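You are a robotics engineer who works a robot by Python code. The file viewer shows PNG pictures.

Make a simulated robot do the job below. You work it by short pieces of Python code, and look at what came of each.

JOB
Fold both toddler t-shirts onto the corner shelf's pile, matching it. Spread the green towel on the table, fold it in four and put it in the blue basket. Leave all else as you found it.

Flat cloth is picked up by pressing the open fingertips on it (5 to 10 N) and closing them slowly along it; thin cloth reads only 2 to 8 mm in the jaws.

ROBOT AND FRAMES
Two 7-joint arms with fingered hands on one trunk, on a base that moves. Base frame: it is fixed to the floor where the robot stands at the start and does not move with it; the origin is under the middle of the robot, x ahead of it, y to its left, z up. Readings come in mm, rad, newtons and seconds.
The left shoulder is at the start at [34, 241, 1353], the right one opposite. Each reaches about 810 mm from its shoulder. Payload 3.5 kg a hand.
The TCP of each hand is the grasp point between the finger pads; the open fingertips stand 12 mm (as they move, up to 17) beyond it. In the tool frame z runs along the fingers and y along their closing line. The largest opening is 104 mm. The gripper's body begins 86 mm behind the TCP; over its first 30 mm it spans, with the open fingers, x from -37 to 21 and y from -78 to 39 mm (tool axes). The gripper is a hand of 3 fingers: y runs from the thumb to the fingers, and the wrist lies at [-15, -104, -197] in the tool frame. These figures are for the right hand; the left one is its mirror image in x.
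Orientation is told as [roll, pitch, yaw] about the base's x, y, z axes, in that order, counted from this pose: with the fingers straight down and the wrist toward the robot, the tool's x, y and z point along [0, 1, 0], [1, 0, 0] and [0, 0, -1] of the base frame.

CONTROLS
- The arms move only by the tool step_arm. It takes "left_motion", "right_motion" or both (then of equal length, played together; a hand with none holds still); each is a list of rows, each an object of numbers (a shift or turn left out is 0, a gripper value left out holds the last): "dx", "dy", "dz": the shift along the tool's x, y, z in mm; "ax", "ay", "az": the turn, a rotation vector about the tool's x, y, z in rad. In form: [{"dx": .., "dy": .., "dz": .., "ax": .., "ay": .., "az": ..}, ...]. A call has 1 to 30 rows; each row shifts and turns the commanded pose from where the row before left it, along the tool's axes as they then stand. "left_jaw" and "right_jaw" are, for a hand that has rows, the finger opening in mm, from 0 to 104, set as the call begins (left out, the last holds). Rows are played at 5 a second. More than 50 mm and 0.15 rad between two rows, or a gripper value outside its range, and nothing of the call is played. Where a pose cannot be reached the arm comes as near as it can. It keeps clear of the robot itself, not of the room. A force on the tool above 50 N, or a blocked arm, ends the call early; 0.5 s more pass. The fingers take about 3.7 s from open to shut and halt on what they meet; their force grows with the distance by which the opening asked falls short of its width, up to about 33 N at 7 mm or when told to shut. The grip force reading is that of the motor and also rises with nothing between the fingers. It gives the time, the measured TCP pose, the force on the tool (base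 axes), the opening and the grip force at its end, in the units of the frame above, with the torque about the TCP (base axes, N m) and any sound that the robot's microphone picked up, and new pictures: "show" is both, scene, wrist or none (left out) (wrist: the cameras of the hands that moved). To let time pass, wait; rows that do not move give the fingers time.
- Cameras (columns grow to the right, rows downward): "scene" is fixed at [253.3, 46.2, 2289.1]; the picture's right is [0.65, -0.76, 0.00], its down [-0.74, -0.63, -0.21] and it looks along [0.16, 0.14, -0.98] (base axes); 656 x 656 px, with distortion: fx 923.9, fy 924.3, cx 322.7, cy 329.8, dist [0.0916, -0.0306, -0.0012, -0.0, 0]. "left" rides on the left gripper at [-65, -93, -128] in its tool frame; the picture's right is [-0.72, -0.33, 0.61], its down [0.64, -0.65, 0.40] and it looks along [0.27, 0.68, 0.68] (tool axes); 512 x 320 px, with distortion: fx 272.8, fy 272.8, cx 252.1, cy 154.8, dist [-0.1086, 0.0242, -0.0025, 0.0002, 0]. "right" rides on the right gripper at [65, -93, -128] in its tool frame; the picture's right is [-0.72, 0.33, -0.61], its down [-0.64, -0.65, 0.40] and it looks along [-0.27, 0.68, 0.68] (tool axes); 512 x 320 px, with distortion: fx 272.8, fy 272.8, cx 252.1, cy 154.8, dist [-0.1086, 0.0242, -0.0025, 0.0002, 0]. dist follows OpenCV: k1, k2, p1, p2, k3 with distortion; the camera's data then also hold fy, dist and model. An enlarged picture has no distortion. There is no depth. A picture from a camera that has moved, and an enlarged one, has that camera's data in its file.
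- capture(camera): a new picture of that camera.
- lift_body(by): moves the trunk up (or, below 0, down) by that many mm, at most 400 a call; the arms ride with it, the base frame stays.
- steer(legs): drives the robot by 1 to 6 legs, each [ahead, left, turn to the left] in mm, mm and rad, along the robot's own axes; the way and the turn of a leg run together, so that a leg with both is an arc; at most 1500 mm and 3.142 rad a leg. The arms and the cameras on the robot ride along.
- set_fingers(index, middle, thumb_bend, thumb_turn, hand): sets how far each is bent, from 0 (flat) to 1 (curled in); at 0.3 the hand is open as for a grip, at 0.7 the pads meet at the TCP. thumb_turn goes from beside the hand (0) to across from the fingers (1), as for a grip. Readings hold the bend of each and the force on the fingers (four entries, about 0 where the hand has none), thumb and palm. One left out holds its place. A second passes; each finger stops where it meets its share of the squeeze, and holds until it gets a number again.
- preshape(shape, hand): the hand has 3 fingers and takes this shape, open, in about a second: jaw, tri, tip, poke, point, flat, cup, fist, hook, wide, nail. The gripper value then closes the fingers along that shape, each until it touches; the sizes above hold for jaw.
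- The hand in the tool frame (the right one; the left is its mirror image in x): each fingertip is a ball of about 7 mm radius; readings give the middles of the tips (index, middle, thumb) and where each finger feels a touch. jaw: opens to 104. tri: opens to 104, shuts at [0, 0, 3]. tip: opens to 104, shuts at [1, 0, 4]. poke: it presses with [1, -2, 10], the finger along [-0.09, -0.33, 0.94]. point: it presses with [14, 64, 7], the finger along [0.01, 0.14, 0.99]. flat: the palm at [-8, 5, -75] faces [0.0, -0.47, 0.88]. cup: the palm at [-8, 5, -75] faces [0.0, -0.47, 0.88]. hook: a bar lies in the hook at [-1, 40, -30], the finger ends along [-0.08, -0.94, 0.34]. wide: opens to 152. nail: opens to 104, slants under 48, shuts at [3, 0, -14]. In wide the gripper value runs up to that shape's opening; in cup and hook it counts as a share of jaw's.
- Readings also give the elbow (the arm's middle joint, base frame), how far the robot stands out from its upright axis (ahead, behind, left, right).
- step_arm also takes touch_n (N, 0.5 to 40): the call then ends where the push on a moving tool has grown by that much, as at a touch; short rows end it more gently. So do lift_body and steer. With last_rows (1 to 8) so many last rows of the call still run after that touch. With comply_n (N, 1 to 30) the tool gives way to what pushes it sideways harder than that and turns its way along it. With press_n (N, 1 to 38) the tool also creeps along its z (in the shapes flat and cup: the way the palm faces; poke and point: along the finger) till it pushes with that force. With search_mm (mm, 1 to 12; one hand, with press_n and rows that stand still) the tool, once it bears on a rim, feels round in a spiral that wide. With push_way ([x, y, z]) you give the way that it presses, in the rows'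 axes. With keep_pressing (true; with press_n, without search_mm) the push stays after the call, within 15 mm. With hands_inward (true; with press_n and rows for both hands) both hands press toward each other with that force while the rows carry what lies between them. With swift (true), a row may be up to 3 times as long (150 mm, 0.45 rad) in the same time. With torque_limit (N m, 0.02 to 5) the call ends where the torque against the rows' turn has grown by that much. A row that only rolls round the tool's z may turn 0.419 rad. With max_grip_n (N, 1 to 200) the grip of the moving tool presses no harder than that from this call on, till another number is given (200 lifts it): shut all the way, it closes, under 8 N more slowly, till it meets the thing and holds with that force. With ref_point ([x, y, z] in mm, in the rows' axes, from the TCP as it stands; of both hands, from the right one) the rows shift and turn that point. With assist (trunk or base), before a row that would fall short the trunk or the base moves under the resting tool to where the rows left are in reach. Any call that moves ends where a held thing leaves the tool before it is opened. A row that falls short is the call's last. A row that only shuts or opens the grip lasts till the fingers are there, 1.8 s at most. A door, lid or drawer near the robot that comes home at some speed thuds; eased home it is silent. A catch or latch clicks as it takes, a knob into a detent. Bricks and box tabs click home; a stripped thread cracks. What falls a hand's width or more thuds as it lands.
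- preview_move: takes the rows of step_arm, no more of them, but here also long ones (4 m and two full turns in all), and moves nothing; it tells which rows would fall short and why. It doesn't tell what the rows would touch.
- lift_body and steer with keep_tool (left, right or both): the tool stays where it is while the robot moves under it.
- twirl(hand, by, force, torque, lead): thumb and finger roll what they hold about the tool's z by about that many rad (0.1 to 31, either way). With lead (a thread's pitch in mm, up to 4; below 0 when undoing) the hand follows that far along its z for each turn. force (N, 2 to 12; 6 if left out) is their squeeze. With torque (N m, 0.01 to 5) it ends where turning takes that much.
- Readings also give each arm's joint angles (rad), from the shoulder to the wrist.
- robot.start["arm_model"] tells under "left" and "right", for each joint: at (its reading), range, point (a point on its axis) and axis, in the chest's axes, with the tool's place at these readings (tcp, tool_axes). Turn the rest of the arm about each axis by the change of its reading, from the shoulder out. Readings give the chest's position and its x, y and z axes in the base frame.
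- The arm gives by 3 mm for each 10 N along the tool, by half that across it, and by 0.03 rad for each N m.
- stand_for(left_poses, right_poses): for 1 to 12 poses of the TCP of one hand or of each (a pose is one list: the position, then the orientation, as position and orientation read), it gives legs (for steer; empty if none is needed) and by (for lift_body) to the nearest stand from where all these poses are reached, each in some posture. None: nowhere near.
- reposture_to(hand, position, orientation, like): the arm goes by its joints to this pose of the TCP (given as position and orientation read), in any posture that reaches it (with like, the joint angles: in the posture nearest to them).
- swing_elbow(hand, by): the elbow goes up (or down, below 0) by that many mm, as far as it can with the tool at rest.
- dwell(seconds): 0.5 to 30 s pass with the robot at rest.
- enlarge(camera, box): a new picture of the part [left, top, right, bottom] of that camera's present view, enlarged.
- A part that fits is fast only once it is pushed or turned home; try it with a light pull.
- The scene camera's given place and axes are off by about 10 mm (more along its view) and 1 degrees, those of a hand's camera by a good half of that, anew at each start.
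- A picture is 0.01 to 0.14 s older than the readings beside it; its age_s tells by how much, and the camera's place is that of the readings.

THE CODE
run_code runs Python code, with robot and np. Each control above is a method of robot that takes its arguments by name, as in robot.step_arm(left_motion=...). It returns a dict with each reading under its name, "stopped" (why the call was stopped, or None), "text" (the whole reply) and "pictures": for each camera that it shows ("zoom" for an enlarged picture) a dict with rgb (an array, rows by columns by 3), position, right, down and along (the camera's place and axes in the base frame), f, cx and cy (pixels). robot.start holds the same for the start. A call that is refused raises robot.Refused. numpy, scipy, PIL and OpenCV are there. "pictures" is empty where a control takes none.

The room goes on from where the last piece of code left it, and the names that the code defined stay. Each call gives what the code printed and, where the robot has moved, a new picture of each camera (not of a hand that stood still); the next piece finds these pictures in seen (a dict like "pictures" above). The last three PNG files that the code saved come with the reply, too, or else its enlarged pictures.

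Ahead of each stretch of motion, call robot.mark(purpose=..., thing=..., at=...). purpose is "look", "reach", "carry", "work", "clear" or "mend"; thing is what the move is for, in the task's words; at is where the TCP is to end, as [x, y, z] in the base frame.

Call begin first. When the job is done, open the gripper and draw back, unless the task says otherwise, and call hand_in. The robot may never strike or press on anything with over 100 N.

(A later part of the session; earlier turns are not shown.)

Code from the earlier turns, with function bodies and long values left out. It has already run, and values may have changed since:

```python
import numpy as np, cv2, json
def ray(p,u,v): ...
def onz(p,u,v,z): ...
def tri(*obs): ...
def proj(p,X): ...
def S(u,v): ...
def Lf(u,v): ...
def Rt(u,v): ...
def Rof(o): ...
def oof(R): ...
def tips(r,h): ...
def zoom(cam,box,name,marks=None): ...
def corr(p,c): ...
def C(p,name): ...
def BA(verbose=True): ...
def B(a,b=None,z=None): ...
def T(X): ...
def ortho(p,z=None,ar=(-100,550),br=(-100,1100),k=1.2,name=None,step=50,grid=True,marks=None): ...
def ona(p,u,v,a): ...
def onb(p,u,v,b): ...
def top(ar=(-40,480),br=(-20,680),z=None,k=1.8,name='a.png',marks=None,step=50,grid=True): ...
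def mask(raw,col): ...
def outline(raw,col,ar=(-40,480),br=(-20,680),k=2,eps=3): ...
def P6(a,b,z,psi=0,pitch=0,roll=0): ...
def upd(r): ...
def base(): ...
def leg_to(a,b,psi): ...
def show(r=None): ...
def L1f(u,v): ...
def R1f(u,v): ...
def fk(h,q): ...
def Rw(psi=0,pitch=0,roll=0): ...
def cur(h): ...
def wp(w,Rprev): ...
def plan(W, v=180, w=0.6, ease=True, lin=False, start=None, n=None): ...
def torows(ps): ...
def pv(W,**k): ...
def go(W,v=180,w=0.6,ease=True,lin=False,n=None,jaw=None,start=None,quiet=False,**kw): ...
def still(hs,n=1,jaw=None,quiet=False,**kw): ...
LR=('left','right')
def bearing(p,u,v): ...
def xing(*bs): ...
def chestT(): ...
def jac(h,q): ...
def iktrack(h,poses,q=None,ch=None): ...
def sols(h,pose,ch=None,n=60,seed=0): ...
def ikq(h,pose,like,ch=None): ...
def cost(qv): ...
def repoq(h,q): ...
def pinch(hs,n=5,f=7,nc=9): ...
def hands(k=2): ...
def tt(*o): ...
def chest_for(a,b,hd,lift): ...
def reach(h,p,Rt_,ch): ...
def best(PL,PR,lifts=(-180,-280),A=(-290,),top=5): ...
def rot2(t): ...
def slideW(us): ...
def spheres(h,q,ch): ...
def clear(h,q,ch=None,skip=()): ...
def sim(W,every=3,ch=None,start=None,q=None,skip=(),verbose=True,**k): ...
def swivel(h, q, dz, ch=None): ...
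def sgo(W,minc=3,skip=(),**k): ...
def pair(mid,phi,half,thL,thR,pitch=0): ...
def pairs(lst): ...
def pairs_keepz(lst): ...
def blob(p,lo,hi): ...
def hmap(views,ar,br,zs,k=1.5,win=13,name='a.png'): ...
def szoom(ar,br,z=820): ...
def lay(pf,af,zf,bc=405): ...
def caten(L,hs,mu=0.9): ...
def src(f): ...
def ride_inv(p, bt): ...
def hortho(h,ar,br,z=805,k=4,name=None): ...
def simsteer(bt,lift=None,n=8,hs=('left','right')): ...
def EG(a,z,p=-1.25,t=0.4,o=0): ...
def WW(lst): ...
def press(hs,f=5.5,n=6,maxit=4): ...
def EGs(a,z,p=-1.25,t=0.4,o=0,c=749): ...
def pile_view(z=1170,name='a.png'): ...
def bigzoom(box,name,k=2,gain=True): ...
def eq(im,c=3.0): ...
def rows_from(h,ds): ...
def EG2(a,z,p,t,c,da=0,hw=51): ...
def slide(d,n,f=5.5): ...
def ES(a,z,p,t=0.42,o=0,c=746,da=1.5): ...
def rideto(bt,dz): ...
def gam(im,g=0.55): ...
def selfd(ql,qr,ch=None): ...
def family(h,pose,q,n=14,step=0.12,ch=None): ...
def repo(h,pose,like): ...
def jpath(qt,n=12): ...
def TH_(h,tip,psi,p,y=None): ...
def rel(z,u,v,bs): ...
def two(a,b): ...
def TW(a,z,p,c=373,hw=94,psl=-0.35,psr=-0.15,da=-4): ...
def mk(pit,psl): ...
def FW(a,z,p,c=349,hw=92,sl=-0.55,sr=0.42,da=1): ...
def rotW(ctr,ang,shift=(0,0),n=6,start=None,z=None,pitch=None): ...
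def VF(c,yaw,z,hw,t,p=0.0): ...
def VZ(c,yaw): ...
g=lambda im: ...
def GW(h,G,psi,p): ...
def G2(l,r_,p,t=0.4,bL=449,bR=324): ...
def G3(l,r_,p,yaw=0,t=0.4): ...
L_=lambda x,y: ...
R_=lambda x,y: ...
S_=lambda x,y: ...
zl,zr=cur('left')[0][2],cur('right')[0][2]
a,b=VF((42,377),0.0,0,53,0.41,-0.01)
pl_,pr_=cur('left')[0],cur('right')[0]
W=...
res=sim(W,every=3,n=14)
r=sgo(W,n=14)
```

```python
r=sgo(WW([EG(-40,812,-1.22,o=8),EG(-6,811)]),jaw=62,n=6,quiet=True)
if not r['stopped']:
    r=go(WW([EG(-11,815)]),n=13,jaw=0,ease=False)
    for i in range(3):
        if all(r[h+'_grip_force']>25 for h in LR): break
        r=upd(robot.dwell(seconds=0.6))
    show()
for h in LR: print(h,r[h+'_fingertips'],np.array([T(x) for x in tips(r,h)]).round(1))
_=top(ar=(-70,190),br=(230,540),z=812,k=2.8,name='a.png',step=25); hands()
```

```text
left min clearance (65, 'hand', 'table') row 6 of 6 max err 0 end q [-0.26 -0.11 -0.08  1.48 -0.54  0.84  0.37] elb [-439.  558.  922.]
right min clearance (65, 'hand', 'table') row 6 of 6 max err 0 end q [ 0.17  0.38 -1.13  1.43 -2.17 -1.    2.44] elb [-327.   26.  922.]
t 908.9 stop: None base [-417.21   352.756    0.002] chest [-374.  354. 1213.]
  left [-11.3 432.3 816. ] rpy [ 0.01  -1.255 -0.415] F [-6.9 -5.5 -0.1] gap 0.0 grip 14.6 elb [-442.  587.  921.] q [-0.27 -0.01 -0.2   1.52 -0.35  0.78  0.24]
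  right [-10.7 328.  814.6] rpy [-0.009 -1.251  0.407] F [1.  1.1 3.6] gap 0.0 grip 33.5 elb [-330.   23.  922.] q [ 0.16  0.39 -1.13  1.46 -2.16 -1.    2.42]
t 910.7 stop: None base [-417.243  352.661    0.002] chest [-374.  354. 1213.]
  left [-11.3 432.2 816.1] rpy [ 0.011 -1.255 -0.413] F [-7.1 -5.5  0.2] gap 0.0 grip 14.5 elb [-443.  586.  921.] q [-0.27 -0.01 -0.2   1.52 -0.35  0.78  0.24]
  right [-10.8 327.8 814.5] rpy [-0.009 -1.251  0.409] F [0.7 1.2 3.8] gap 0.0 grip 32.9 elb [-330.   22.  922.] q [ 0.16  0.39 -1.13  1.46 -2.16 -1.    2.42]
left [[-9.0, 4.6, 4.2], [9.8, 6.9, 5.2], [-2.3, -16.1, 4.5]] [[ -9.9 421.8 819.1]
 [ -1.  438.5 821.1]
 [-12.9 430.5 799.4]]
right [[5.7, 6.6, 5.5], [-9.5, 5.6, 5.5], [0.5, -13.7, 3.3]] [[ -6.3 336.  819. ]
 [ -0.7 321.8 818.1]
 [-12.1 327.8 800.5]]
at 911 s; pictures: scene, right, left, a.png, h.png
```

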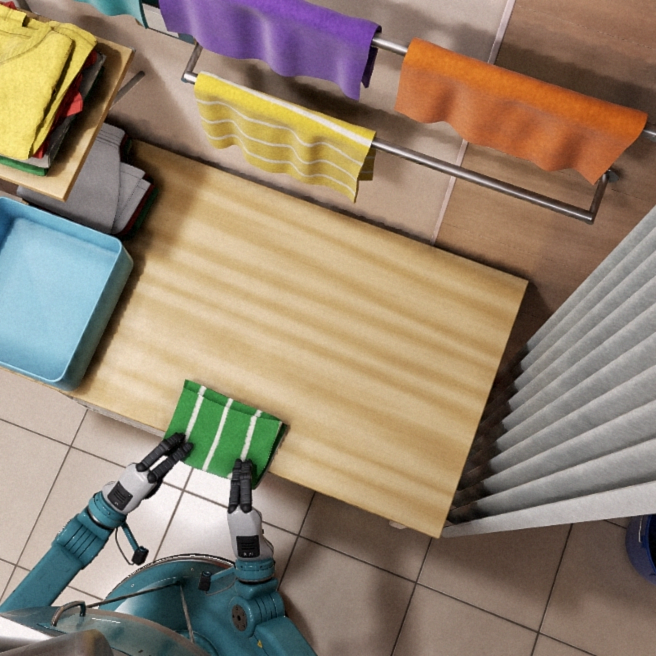

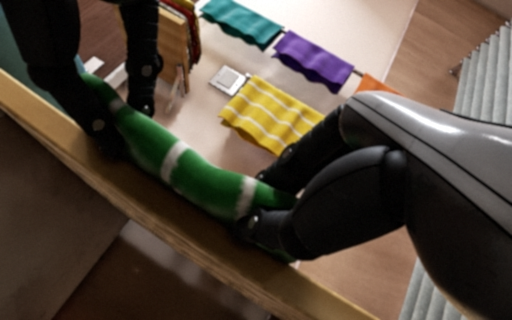

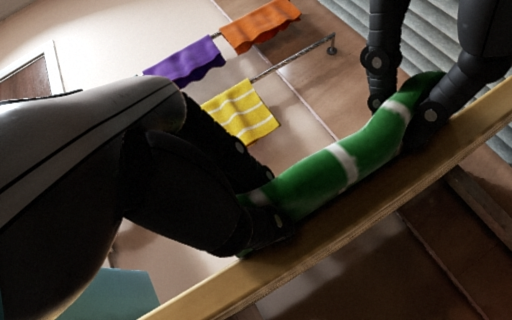

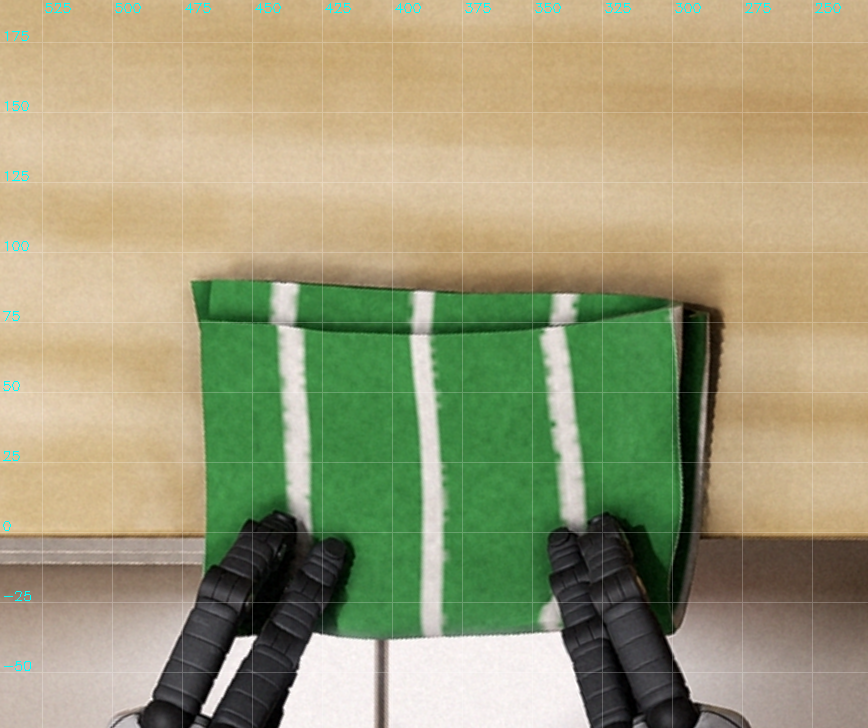

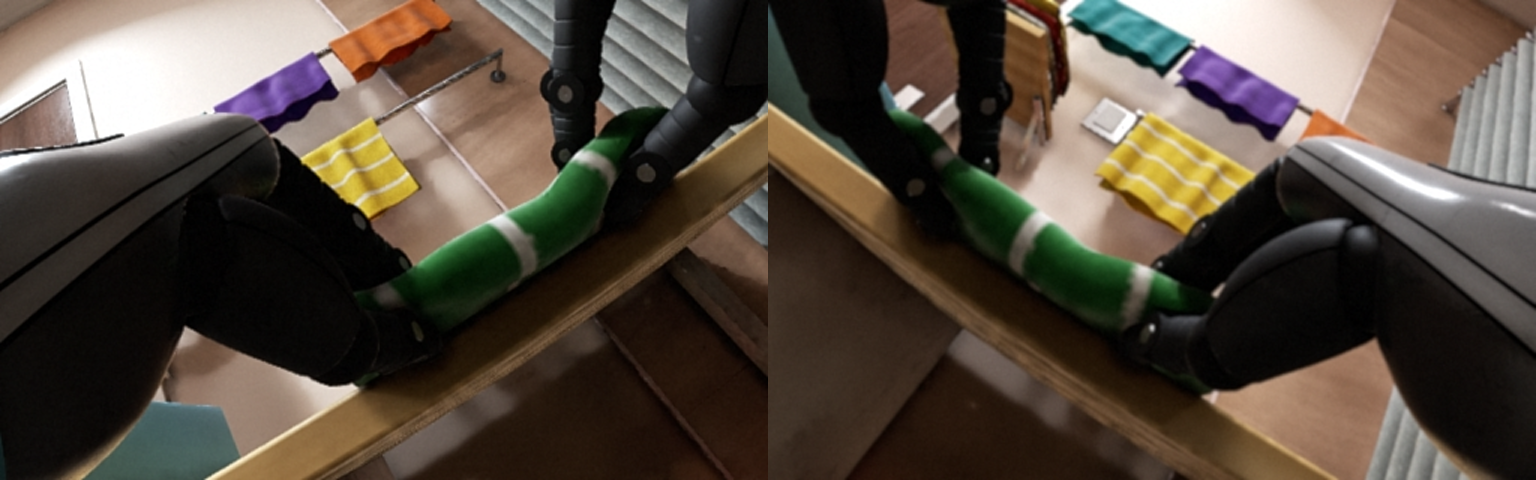

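```python
def hand_pts(h,p,R,jaw=10):
    sg=-1 if h=='left' else 1; P=[]
    for x in (-37,-8,21):
        for y in (-78,-40,0,39):
            for z in (-86,-101,-116): P.append((x,y,z,0))
    yt=-(jaw/2+7)
    for u in np.linspace(0,1,6):
        P.append((0,yt*(1-u)+(-48)*u,3*(1-u)-80*u,8+14*u)); P.append((-3,-yt*(1-u)+35*u+12*np.sin(np.pi*u),3*(1-u)-80*u,18))
    P+= [(65,-98,-135,24),(-15,-104,-197,58),(-10,-70,-150,48)]
    P=np.array(P,float); return p+(P[:,:3]*[sg,1,1])@R.T,P[:,3]
WALLS={'near':([0,630,800],[6,854,898]),'far':([248,630,800],[254,854,898]),'right':([0,629,800],[254,635,898]),'left':([0,849,800],[254,855,898])}
def bclear(h,p,R,jaw=10):
    X,rad=hand_pts(h,p,R,jaw); return min((round(float((np.linalg.norm(X-np.clip(X,lo,hi),axis=1)-rad).min())),k) for k,(lo,hi) in WALLS.items())
W0=WW([EG(-2,850,-1.12,.41),EG(18,905,-0.8,.41)])
r0=sim(W0,verbose=False); q0={h:r0[h][0][-1][0] for h in LR}
bt=(-385,714,0); lf=-140+125; ch=chest_for(*bt,lf); b0=base()
st={h:(r0[h][2][-1][0]+np.array([bt[0]-b0[0],bt[1]-b0[1],125]),r0[h][2][-1][1]) for h in LR}; print({h:st[h][0].round() for h in LR})
E=lambda a,z,p:EG2(a,z,p,0.41,742,0,52)
W1=WW([E(130,1012,-0.7),E(178,950,-0.63),E(182,896,-0.6),E(165,868,-0.45),E(140,843,-0.24)])
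r1=sim(W1,ch=ch,start=st,q=q0,skip=('basket',),every=3)
for h in LR: print(h,[bclear(h,*x) for x in r1[h][2]])
print([selfd(a[0],b[0],ch)[0] for a,b in zip(r1['left'][0],r1['right'][0])])
```

```text
left min clearance (71, 'thumb', 'unit') row 0 of 5 max err 0 end q [-0.13  0.35 -0.48  2.22 -0.32 -0.43  0.49] elb [-402.  686.  925.]
right min clearance (71, 'hand', 'table') row 0 of 5 max err 0 end q [ 0.13  0.45 -0.86  2.16 -0.74 -0.67  1.01] elb [-333.    3.  929.]
{'left': array([  50.,  793., 1030.]), 'right': array([  50.,  689., 1030.])}
left min clearance (66, 'fing', 'shelf') row 4 of 10 max err 0 end q [ 0.46  0.3  -0.83  1.32  0.14 -0.58  0.47] elb [-212. 1024. 1076.]
   0 [  50.  793. 1030.] elb [-370. 1048. 1050.] q [-0.12  0.36 -0.49  2.15 -0.28 -0.43  0.5 ] err 0 0.0 (164, 'fing', 'shelf')
   3 [ 136.  794. 1009.] elb [-275. 1050. 1060.] q [ 0.22  0.37 -0.58  1.86 -0.09 -0.51  0.5 ] err 0 0.0 (77, 'fing', 'shelf')
   6 [182. 794. 912.] elb [-237. 1018. 1063.] q [ 0.35  0.27 -0.63  1.38 -0.08 -0.26  0.49] err 0 0.0 (114, 'fing', 'shelf')
   9 [147. 794. 849.] elb [-217. 1023. 1073.] q [ 0.44  0.3  -0.8   1.32  0.1  -0.52  0.48] err 0 0.0 (90, 'fing', 'shorts')
   10 [140. 794. 843.] elb [-212. 1024. 1076.] q [ 0.46  0.3  -0.83  1.32  0.14 -0.58  0.47] err 0 0.0 (90, 'fing', 'shorts')
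right min clearance (66, 'fing', 'shelf') row 4 of 10 max err 0 end q [ 0.64  0.26 -1.16  1.24 -0.01 -0.62  0.89] elb [-171.  422. 1097.]
   0 [  50.  689. 1030.] elb [-304.  366. 1058.] q [ 0.14  0.44 -0.87  2.09 -0.7  -0.66  1.03] err 0 0.0 (164, 'fing', 'shelf')
   3 [ 136.  690. 1009.] elb [-226.  379. 1077.] q [ 0.42  0.39 -0.9   1.8  -0.4  -0.64  0.96] err 0 0.0 (77, 'fing', 'shelf')
   6 [182. 690. 912.] elb [-209.  427. 1073.] q [ 0.47  0.23 -0.86  1.31 -0.51 -0.36  1.04] err 0 0.0 (114, 'fing', 'shelf')
   9 [147. 690. 849.] elb [-177.  422. 1093.] q [ 0.62  0.26 -1.13  1.24 -0.09 -0.57  0.92] err 0 0.0 (90, 'fing', 'shorts')
   10 [140. 690. 843.] elb [-171.  422. 1097.] q [ 0.64  0.26 -1.16  1.24 -0.01 -0.62  0.89] err 0 0.0 (90, 'fing', 'shorts')
left [(119, 'near'), (123, 'left'), (116, 'left'), (105, 'left'), (83, 'left'), (57, 'left'), (30, 'left'), (14, 'left'), (9, 'left'), (8, 'left'), (9, 'left')]
right [(119, 'near'), (123, 'near'), (116, 'right'), (105, 'right'), (83, 'right'), (57, 'right'), (30, 'right'), (14, 'right'), (9, 'right'), (8, 'right'), (9, 'right')]
[68, 68, 67, 66, 65, 63, 62, 59, 52, 43, 38]
at 911 s; pictures: none, as the robot has not moved
```

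```python
robot.mark(purpose="carry",thing="green towel, folded, to the blue basket",at=list(B(140,794,843)))
r=sgo(W0,v=120,n=6,quiet=True)
if not r['stopped']:
    r=upd(robot.lift_body(by=125)); show()
for h in LR: print(h,r[h+'_fingertips'])
hands()
```

```text
left min clearance (71, 'thumb', 'unit') row 0 of 6 max err 0 end q [-0.13  0.35 -0.48  2.22 -0.31 -0.43  0.48] elb [-402.  685.  925.]
right min clearance (71, 'hand', 'table') row 0 of 6 max err 0 end q [ 0.13  0.45 -0.87  2.16 -0.74 -0.68  1.01] elb [-332.    2.  930.]
t 914.6 stop: None base [-417.243  352.661    0.002] chest [-400.  354. 1338.]
  left [  18.   431.3 1029.1] rpy [-0.007 -0.808 -0.408] F [-5.3 -5.7 -1.6] gap 0.0 grip 33.0 elb [-416.  662. 1044.] q [-0.16  0.26 -0.42  2.14 -0.09 -0.4   0.25]
  right [  18.7  329.  1030.4] rpy [ 0.012 -0.808  0.404] F [-0.4  3.7  0. ] gap 0.0 grip 32.9 elb [-396.   69. 1038.] q [-0.09  0.2  -0.58  2.09 -0.4  -0.46  0.48]
left [[-5.8, 3.2, 3.8], [12.9, 3.9, 4.4], [-1.8, -14.9, 4.1]]
right [[5.9, 5.3, 5.2], [-7.3, 4.6, 4.7], [1.4, -13.8, 4.6]]
at 915 s; pictures: scene, right, left, h.png
```

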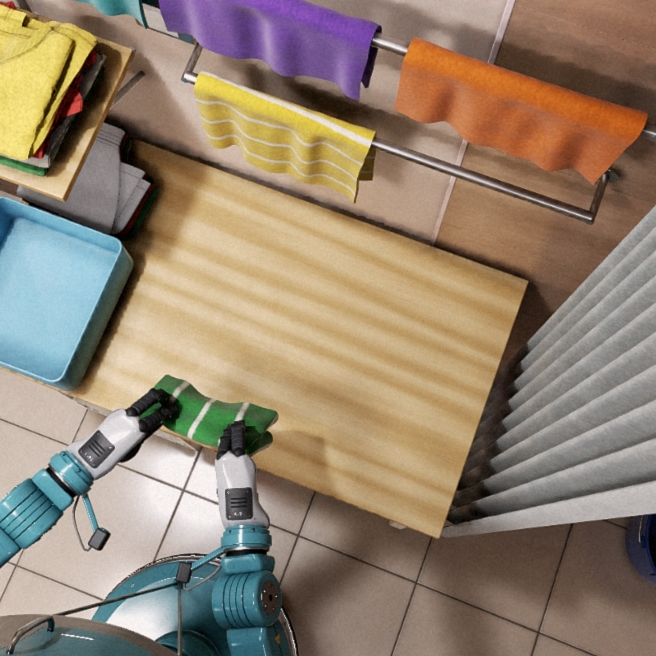

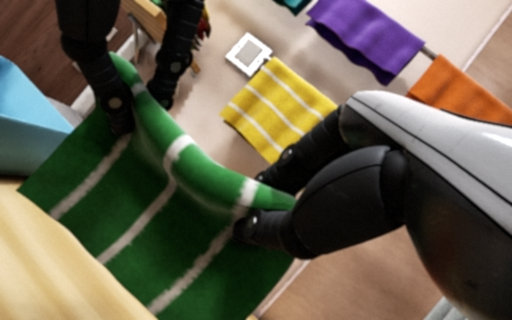

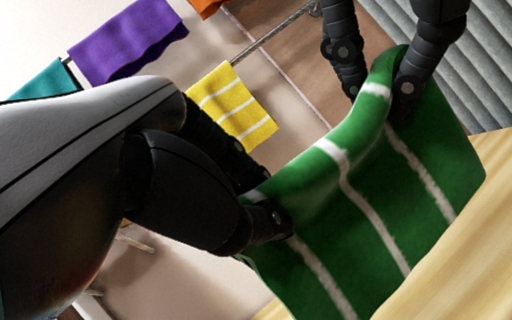

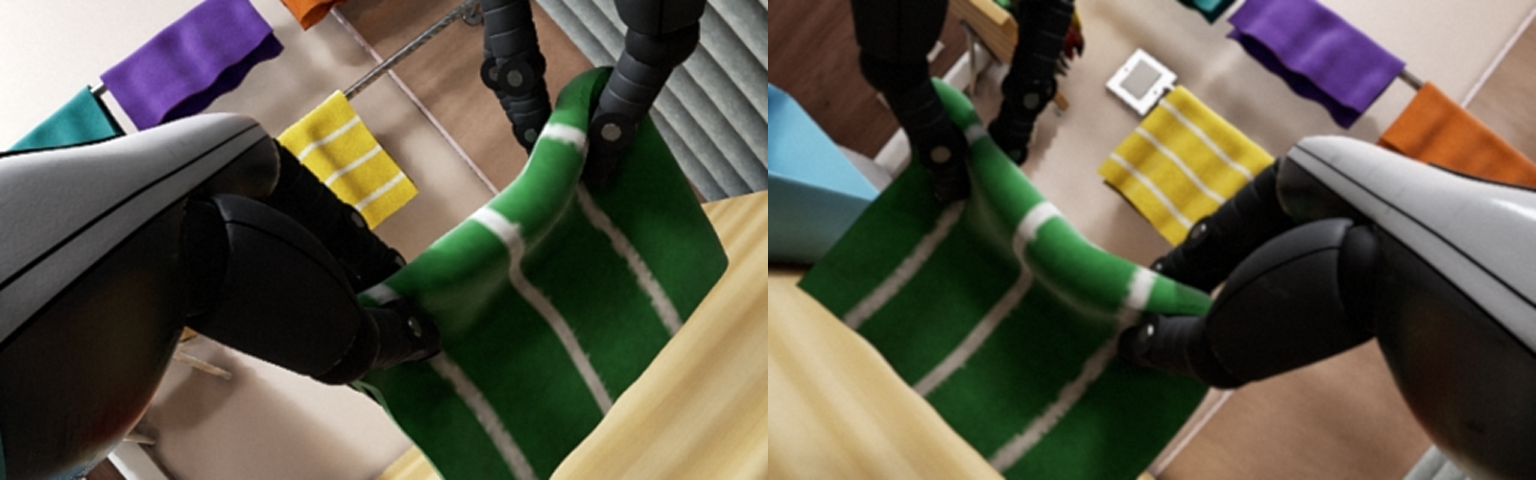

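```python
pL=robot.capture(camera='left')['pictures']['left']; pR=robot.capture(camera='right')['pictures']['right']
print('low mid',tt((pL,'left',607/1.5,412/1.5),(pR,'right',150/1.5,392/1.5)))
print('low right stripe',tt((pL,'left',677/1.5,332/1.5),(pR,'right',228/1.5,466/1.5)))
r=upd(robot.steer(legs=[leg_to(-388,714.5,0)])); show()
pL=robot.capture(camera='left')['pictures']['left']; pR=robot.capture(camera='right')['pictures']['right']
hands(); _=top(ar=(-60,290),br=(560,900),z=897,k=2.4,name='a.png',step=25)
```

```text
low mid (array([ 31., 390., 925.]), [1.1, 1.1])
low right stripe (array([ 30., 338., 928.]), [0.3, 0.3])
t 918.7 stop: None base [-384.912  716.267   -0.002] chest [-371.  716. 1338.]
  left [  47.9  793.4 1029.7] rpy [-0.007 -0.808 -0.408] F [-5.2 -5.8 -1. ] gap 0.0 grip 32.6 elb [-386. 1023. 1044.] q [-0.16  0.26 -0.42  2.14 -0.09 -0.4   0.25]
  right [  48.5  691.1 1031. ] rpy [ 0.012 -0.808  0.404] F [-0.1  3.4 -0.1] gap 0.0 grip 32.8 elb [-366.  431. 1038.] q [-0.09  0.2  -0.58  2.09 -0.4  -0.46  0.48]
at 920 s; pictures: scene, right, left, h.png, a.png
```

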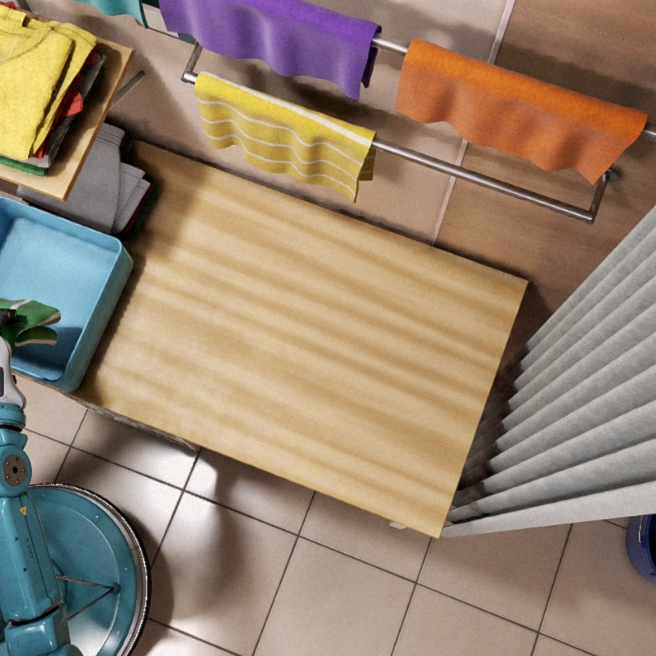

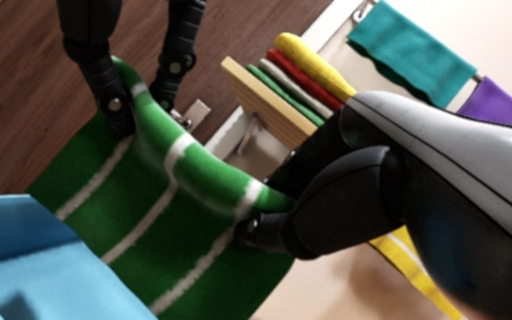

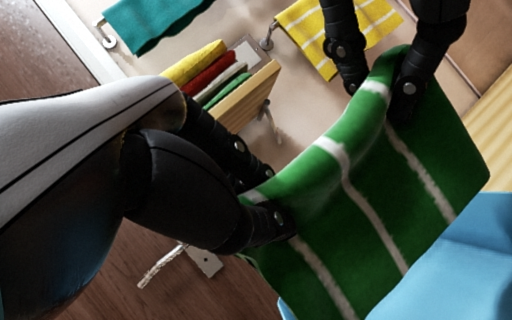

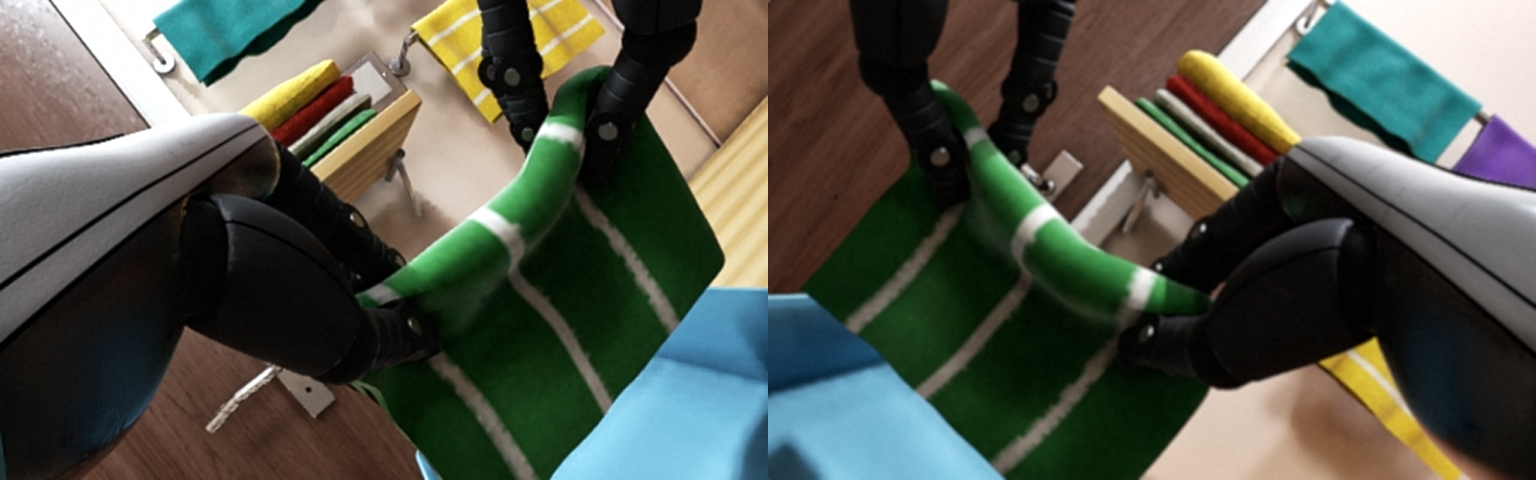

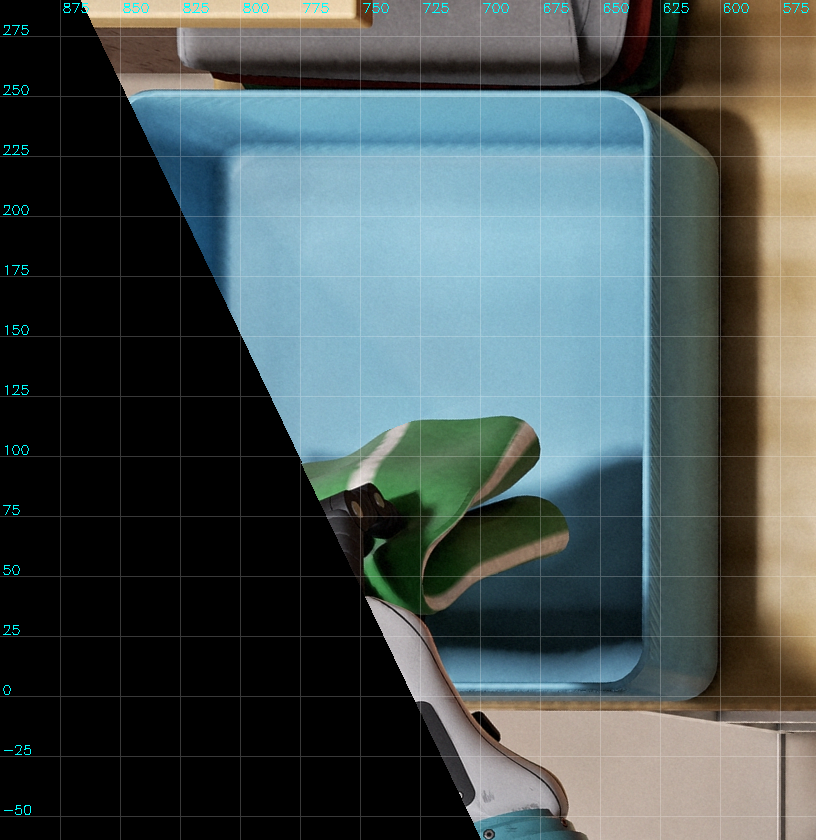

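```python
E=lambda a,z,p:EG2(a,z,p,0.407,742,0,51.3)
W1=WW([E(135,1016,-0.77),E(188,960,-0.73),E(197,913,-0.72),E(186,902,-0.7),E(172,893,-0.65)])
r1=sim(W1,skip=('basket',),verbose=False,v=120)
for h in LR: print(h,[bclear(h,*x)[0] for x in r1[h][2]])
r=sgo(W1,skip=('basket',),v=120)
hands(); _=top(ar=(-20,290),br=(600,900),z=820,k=2.6,name='a.png',step=25)
```

```text
left min clearance (62, 'fing', 'shelf') row 6 of 12 max err 0 end q [ 0.28  0.18 -0.52  1.31  0.04 -0.14  0.24] elb [-258.  997. 1052.]
right min clearance (62, 'fing', 'shelf') row 6 of 12 max err 0 end q [ 0.3   0.06 -0.53  1.25 -0.31 -0.16  0.51] elb [-251.  474. 1051.]
left [118, 121, 122, 119, 114, 108, 95, 79, 63, 43, 26, 17, 15]
right [119, 122, 123, 119, 114, 108, 95, 79, 63, 43, 26, 17, 15]
left min clearance (62, 'fing', 'shelf') row 6 of 12 max err 0 end q [ 0.28  0.18 -0.52  1.31  0.04 -0.14  0.24] elb [-258.  997. 1052.]
right min clearance (62, 'fing', 'shelf') row 6 of 12 max err 0 end q [ 0.3   0.06 -0.53  1.25 -0.31 -0.16  0.51] elb [-251.  474. 1051.]
t 924.6 stop: None base [-384.875  716.678   -0.002] chest [-371.  716. 1338.]
  left [171.5 793.1 893.3] rpy [ 0.004 -0.653 -0.412] F [-3.6 -3.4 -0.7] gap 0.0 grip 14.7 elb [-259.  996. 1052.] q [ 0.28  0.18 -0.52  1.31  0.04 -0.14  0.23]
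  right [171.6 691.1 892.9] rpy [ 0.007 -0.653  0.402] F [ 0.2  1.8 -0.3] gap 0.0 grip 14.5 elb [-252.  474. 1051.] q [ 0.3   0.05 -0.52  1.25 -0.29 -0.16  0.48]
at 925 s; pictures: scene, right, left, h.png, a.png
```

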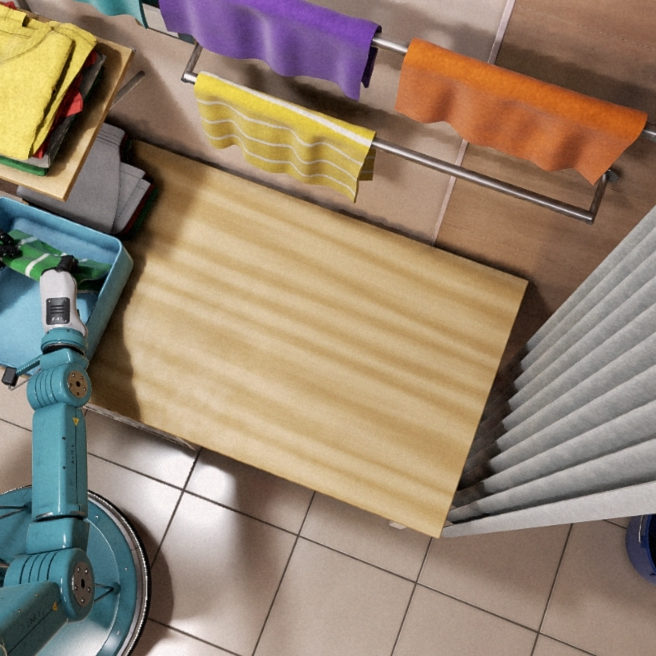

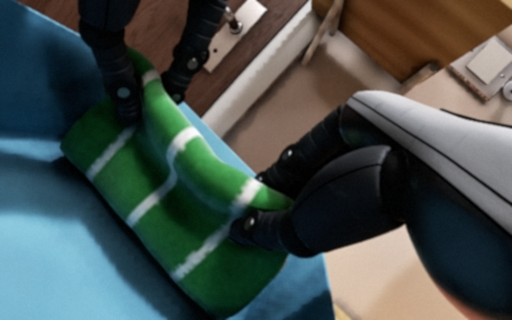

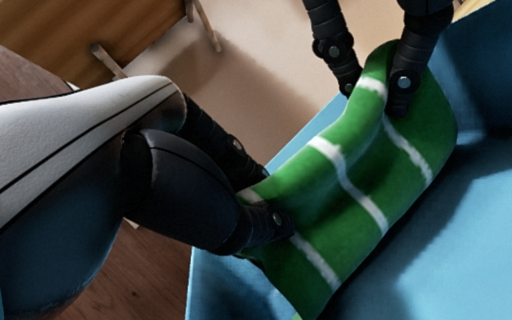

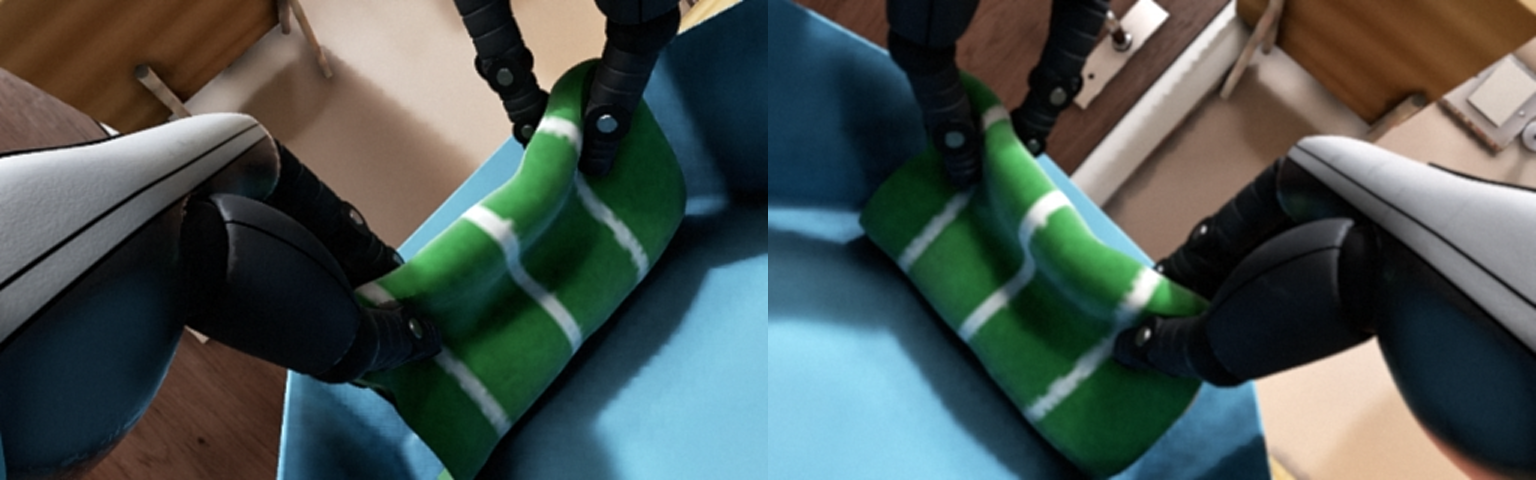

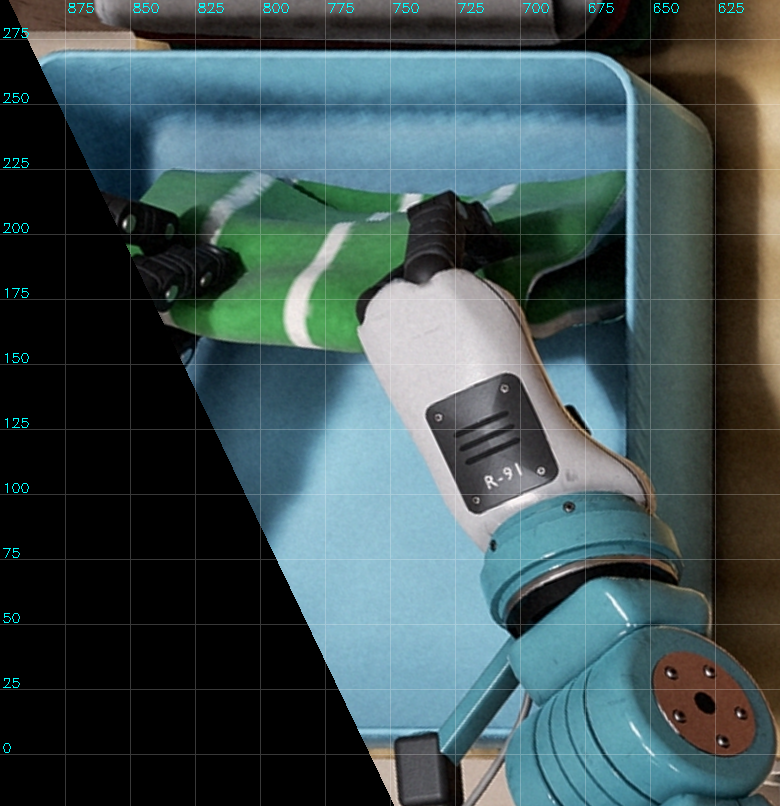

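```python
W2=WW([E(150,871,-0.49),E(132,845,-0.25)])
r1=sim(W2,skip=('basket',),verbose=False,v=70,n=7)
for h in LR: print(h,[bclear(h,*x)[0] for x in r1[h][2]])
r=sgo(W2,skip=('basket',),v=70,n=7)
hands(); _=top(ar=(-20,290),br=(600,900),z=820,k=2.6,name='a.png',step=25)
```

```text
left min clearance (93, 'thumb', 'unit') row 7 of 7 max err 0 end q [ 0.34  0.2  -0.62  1.36  0.15 -0.61  0.23] elb [-241. 1000. 1058.]
right min clearance (93, 'thumb', 'unit') row 7 of 7 max err 0 end q [ 0.41  0.13 -0.75  1.28 -0.   -0.63  0.44] elb [-223.  457. 1063.]
left [15, 14, 12, 11, 10, 10, 10, 10]
right [14, 14, 12, 11, 10, 10, 10, 10]
left min clearance (93, 'thumb', 'unit') row 7 of 7 max err 0 end q [ 0.34  0.2  -0.62  1.36  0.15 -0.61  0.23] elb [-241. 1000. 1058.]
right min clearance (93, 'thumb', 'unit') row 7 of 7 max err 0 end q [ 0.41  0.13 -0.75  1.28 -0.   -0.63  0.44] elb [-223.  457. 1063.]
t 927.8 stop: None base [-384.875  716.678   -0.002] chest [-371.  716. 1338.]
  left [132.  792.2 845.4] rpy [-0.002 -0.251 -0.405] F [-1.2 -3.9 -0.3] gap 0.0 grip 32.5 elb [-242.  999. 1058.] q [ 0.34  0.19 -0.61  1.36  0.14 -0.61  0.23]
  right [131.9 691.6 845.2] rpy [-0.002 -0.25   0.407] F [ 0.9  4.1 -0.5] gap 0.0 grip 33.2 elb [-222.  457. 1064.] q [ 0.42  0.13 -0.76  1.28 -0.   -0.63  0.45]
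at 928 s; pictures: scene, right, left, h.png, a.png
```

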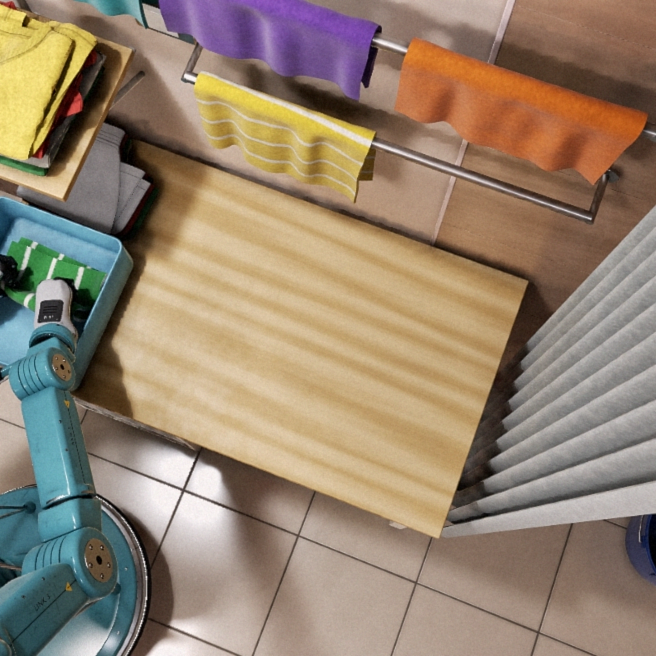

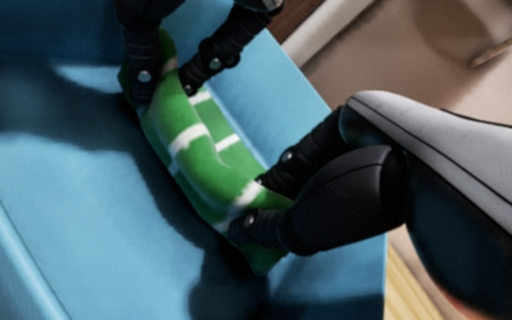

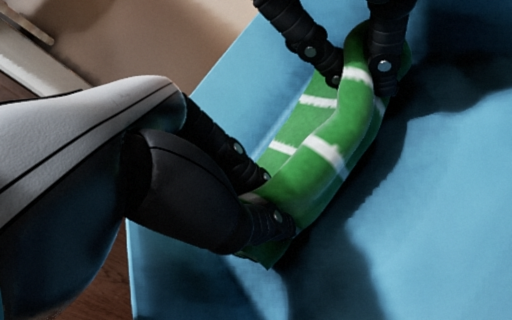

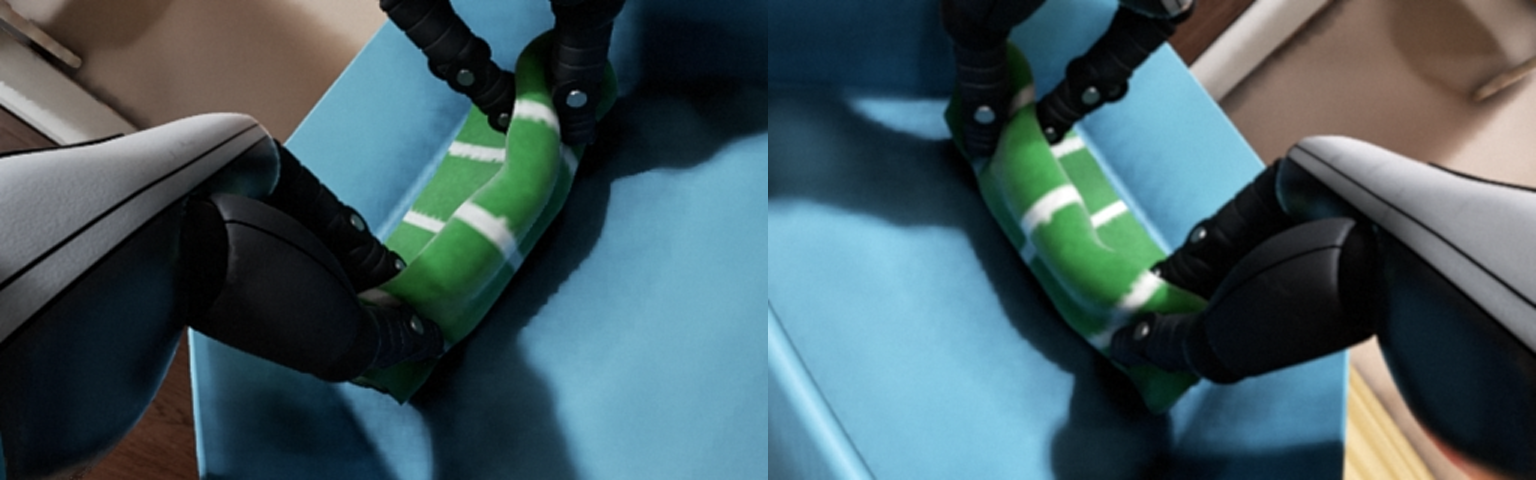

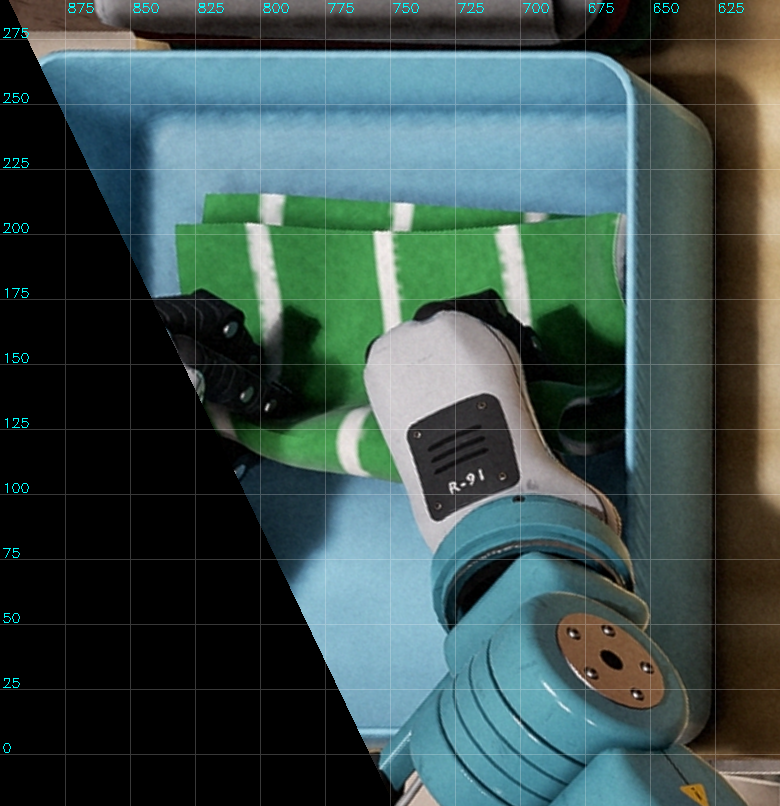

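```python
robot.mark(purpose="clear",thing="green towel in the blue basket",at=list(B(60,794,985)))
W3=WW([E(128,844,-0.22),E(113,845,-0.1)])
r1=sim(W3,skip=('basket',),verbose=False,n=13)
for h in LR: print(h,[bclear(h,*x,jaw=76)[0] for x in r1[h][2]])
print([selfd(a[0],b[0])[0] for a,b in zip(r1['left'][0],r1['right'][0])])
r=sgo(W3,skip=('basket',),n=13,jaw=74)
for h in LR: print(h,np.array([T(x) for x in tips(r,h)]).round(1))
hands(); _=top(ar=(-20,290),br=(600,900),z=820,k=2.6,name='a.png',step=25)
```

```text
left min clearance (94, 'thumb', 'unit') row 0 of 13 max err 0 end q [ 0.37  0.19 -0.64  1.4   0.19 -0.83  0.22] elb [-234.  998. 1061.]
right min clearance (93, 'thumb', 'unit') row 0 of 13 max err 0 end q [ 0.45  0.13 -0.79  1.32  0.1  -0.83  0.41] elb [-213.  456. 1068.]
left [11, 11, 11, 11, 12, 12, 13, 14, 14, 14, 15, 15, 16, 16]
right [11, 11, 11, 11, 12, 12, 13, 14, 14, 14, 15, 15, 16, 16]
[35, 35, 35, 34, 33, 32, 31, 30, 29, 27, 26, 25, 24, 23]
left min clearance (94, 'thumb', 'unit') row 0 of 13 max err 0 end q [ 0.37  0.19 -0.64  1.4   0.19 -0.83  0.22] elb [-234.  998. 1061.]
right min clearance (93, 'thumb', 'unit') row 0 of 13 max err 0 end q [ 0.45  0.13 -0.79  1.32  0.1  -0.83  0.41] elb [-213.  456. 1068.]
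t 931.2 stop: None base [-384.875  716.678   -0.002] chest [-371.  716. 1338.]
  left [112.9 794.3 844.9] rpy [ 0.004 -0.096 -0.401] F [ 0.7  1.  -0.4] gap 76.0 grip 0.1 elb [-234.  997. 1061.] q [ 0.37  0.19 -0.63  1.4   0.18 -0.83  0.23]
  right [113.5 688.6 844.6] rpy [-0.002 -0.098  0.407] F [ 0.7 -0.2 -0.8] gap 72.2 grip 0.1 elb [-213.  456. 1068.] q [ 0.45  0.13 -0.78  1.32  0.1  -0.83  0.4 ]
left [[151.  771.  845.3]
 [158.6 787.5 845. ]
 [ 71.7 810.7 837.6]]
right [[151.9 711.4 845.2]
 [158.3 696.2 845.5]
 [ 71.3 670.  837.4]]
at 931 s; pictures: scene, right, left, h.png, a.png
```

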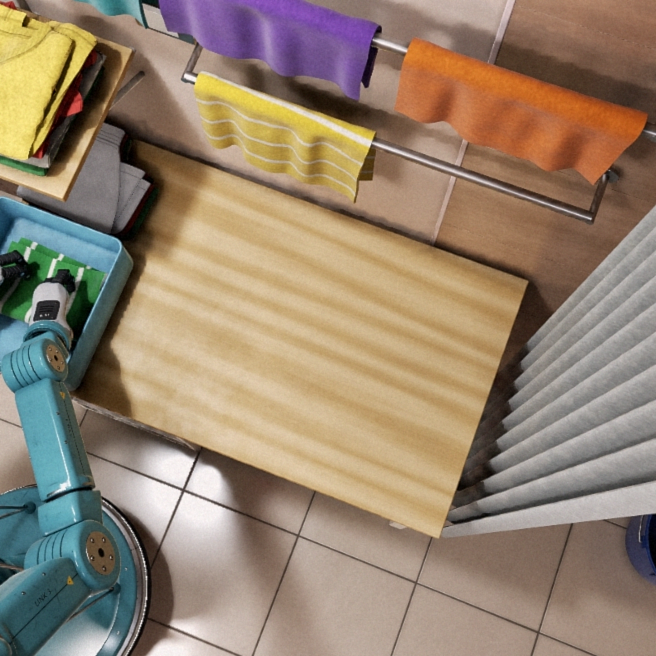

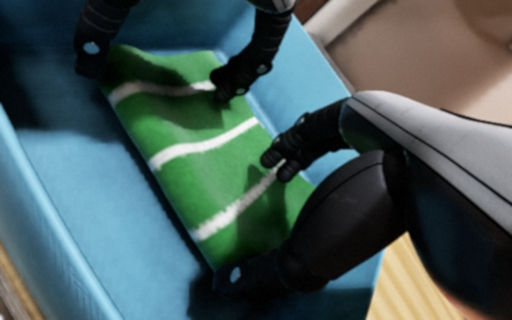

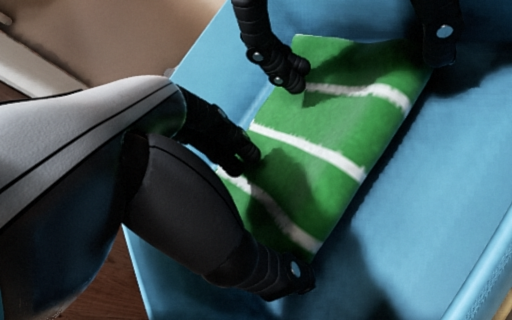

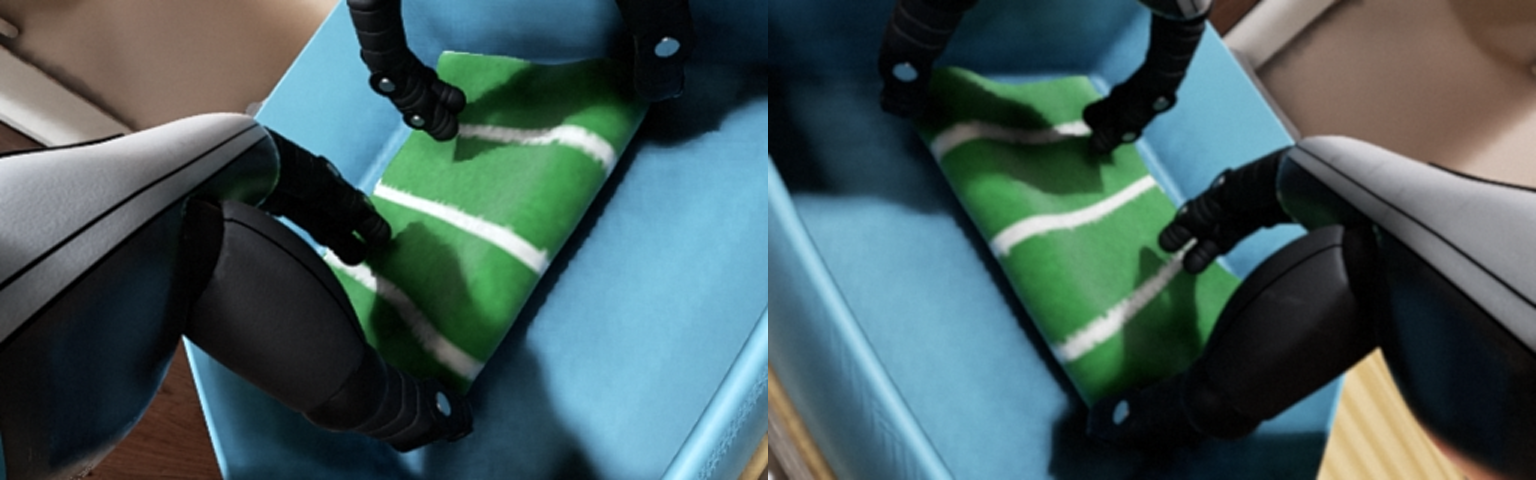

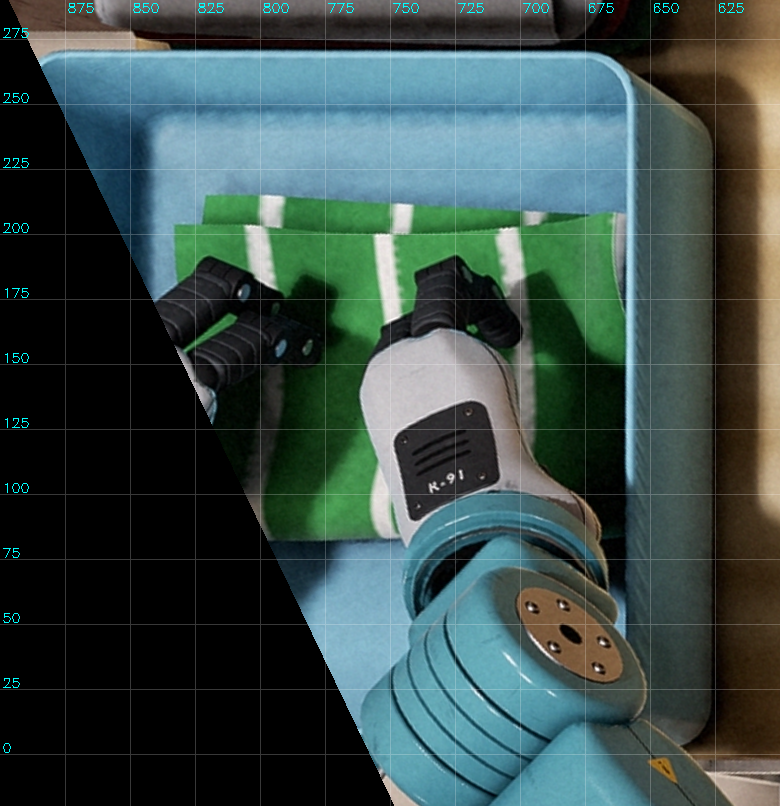

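```python
W4=WW([E(103,850,-0.08),E(100,900,-0.08),E(88,955,-0.12),EG2(0,990,-0.2,0.407,742,0,62)])
r1=sim(W4,skip=('basket',),verbose=False,v=150)
for h in LR: print(h,[bclear(h,*x,jaw=76)[0] for x in r1[h][2]])
print([selfd(a[0],b[0])[0] for a,b in zip(r1['left'][0],r1['right'][0])])
r=sgo(W4,skip=('basket',),v=150)
hands(); _=top(ar=(-20,290),br=(600,900),z=820,k=2.6,name='a.png',step=25)
```

```text
left min clearance (101, 'thumb', 'unit') row 0 of 9 max err 0 end q [ 0.11  0.37 -0.59  2.27  0.08 -1.28  0.37] elb [-310. 1052. 1052.]
right min clearance (100, 'thumb', 'unit') row 0 of 9 max err 0 end q [ 0.23  0.31 -0.8   2.2  -0.03 -1.33  0.52] elb [-276.  402. 1053.]
left [15, 18, 23, 30, 40, 55, 60, 66, 75, 82]
right [14, 18, 23, 30, 40, 55, 60, 66, 75, 82]
[24, 21, 21, 21, 23, 25, 30, 38, 48, 54]
left min clearance (101, 'thumb', 'unit') row 0 of 9 max err 0 end q [ 0.11  0.37 -0.59  2.27  0.08 -1.28  0.37] elb [-310. 1052. 1052.]
right min clearance (100, 'thumb', 'unit') row 0 of 9 max err 0 end q [ 0.23  0.31 -0.8   2.2  -0.03 -1.33  0.52] elb [-276.  402. 1053.]
t 933.5 stop: None base [-384.875  716.678   -0.002] chest [-370.  716. 1337.]
  left [ -0.  805.5 989.8] rpy [-0.007 -0.197 -0.408] F [-1.3  0.9  0.4] gap 76.0 grip 0.1 elb [-308. 1057. 1054.] q [ 0.11  0.39 -0.6   2.27  0.1  -1.28  0.38]
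  right [  0.2 679.4 990.8] rpy [-0.004 -0.197  0.407] F [ 1.   0.4 -0.9] gap 72.2 grip 0.1 elb [-269.  397. 1056.] q [ 0.26  0.33 -0.82  2.2  -0.02 -1.35  0.55]
at 934 s; pictures: scene, right, left, h.png, a.png
```

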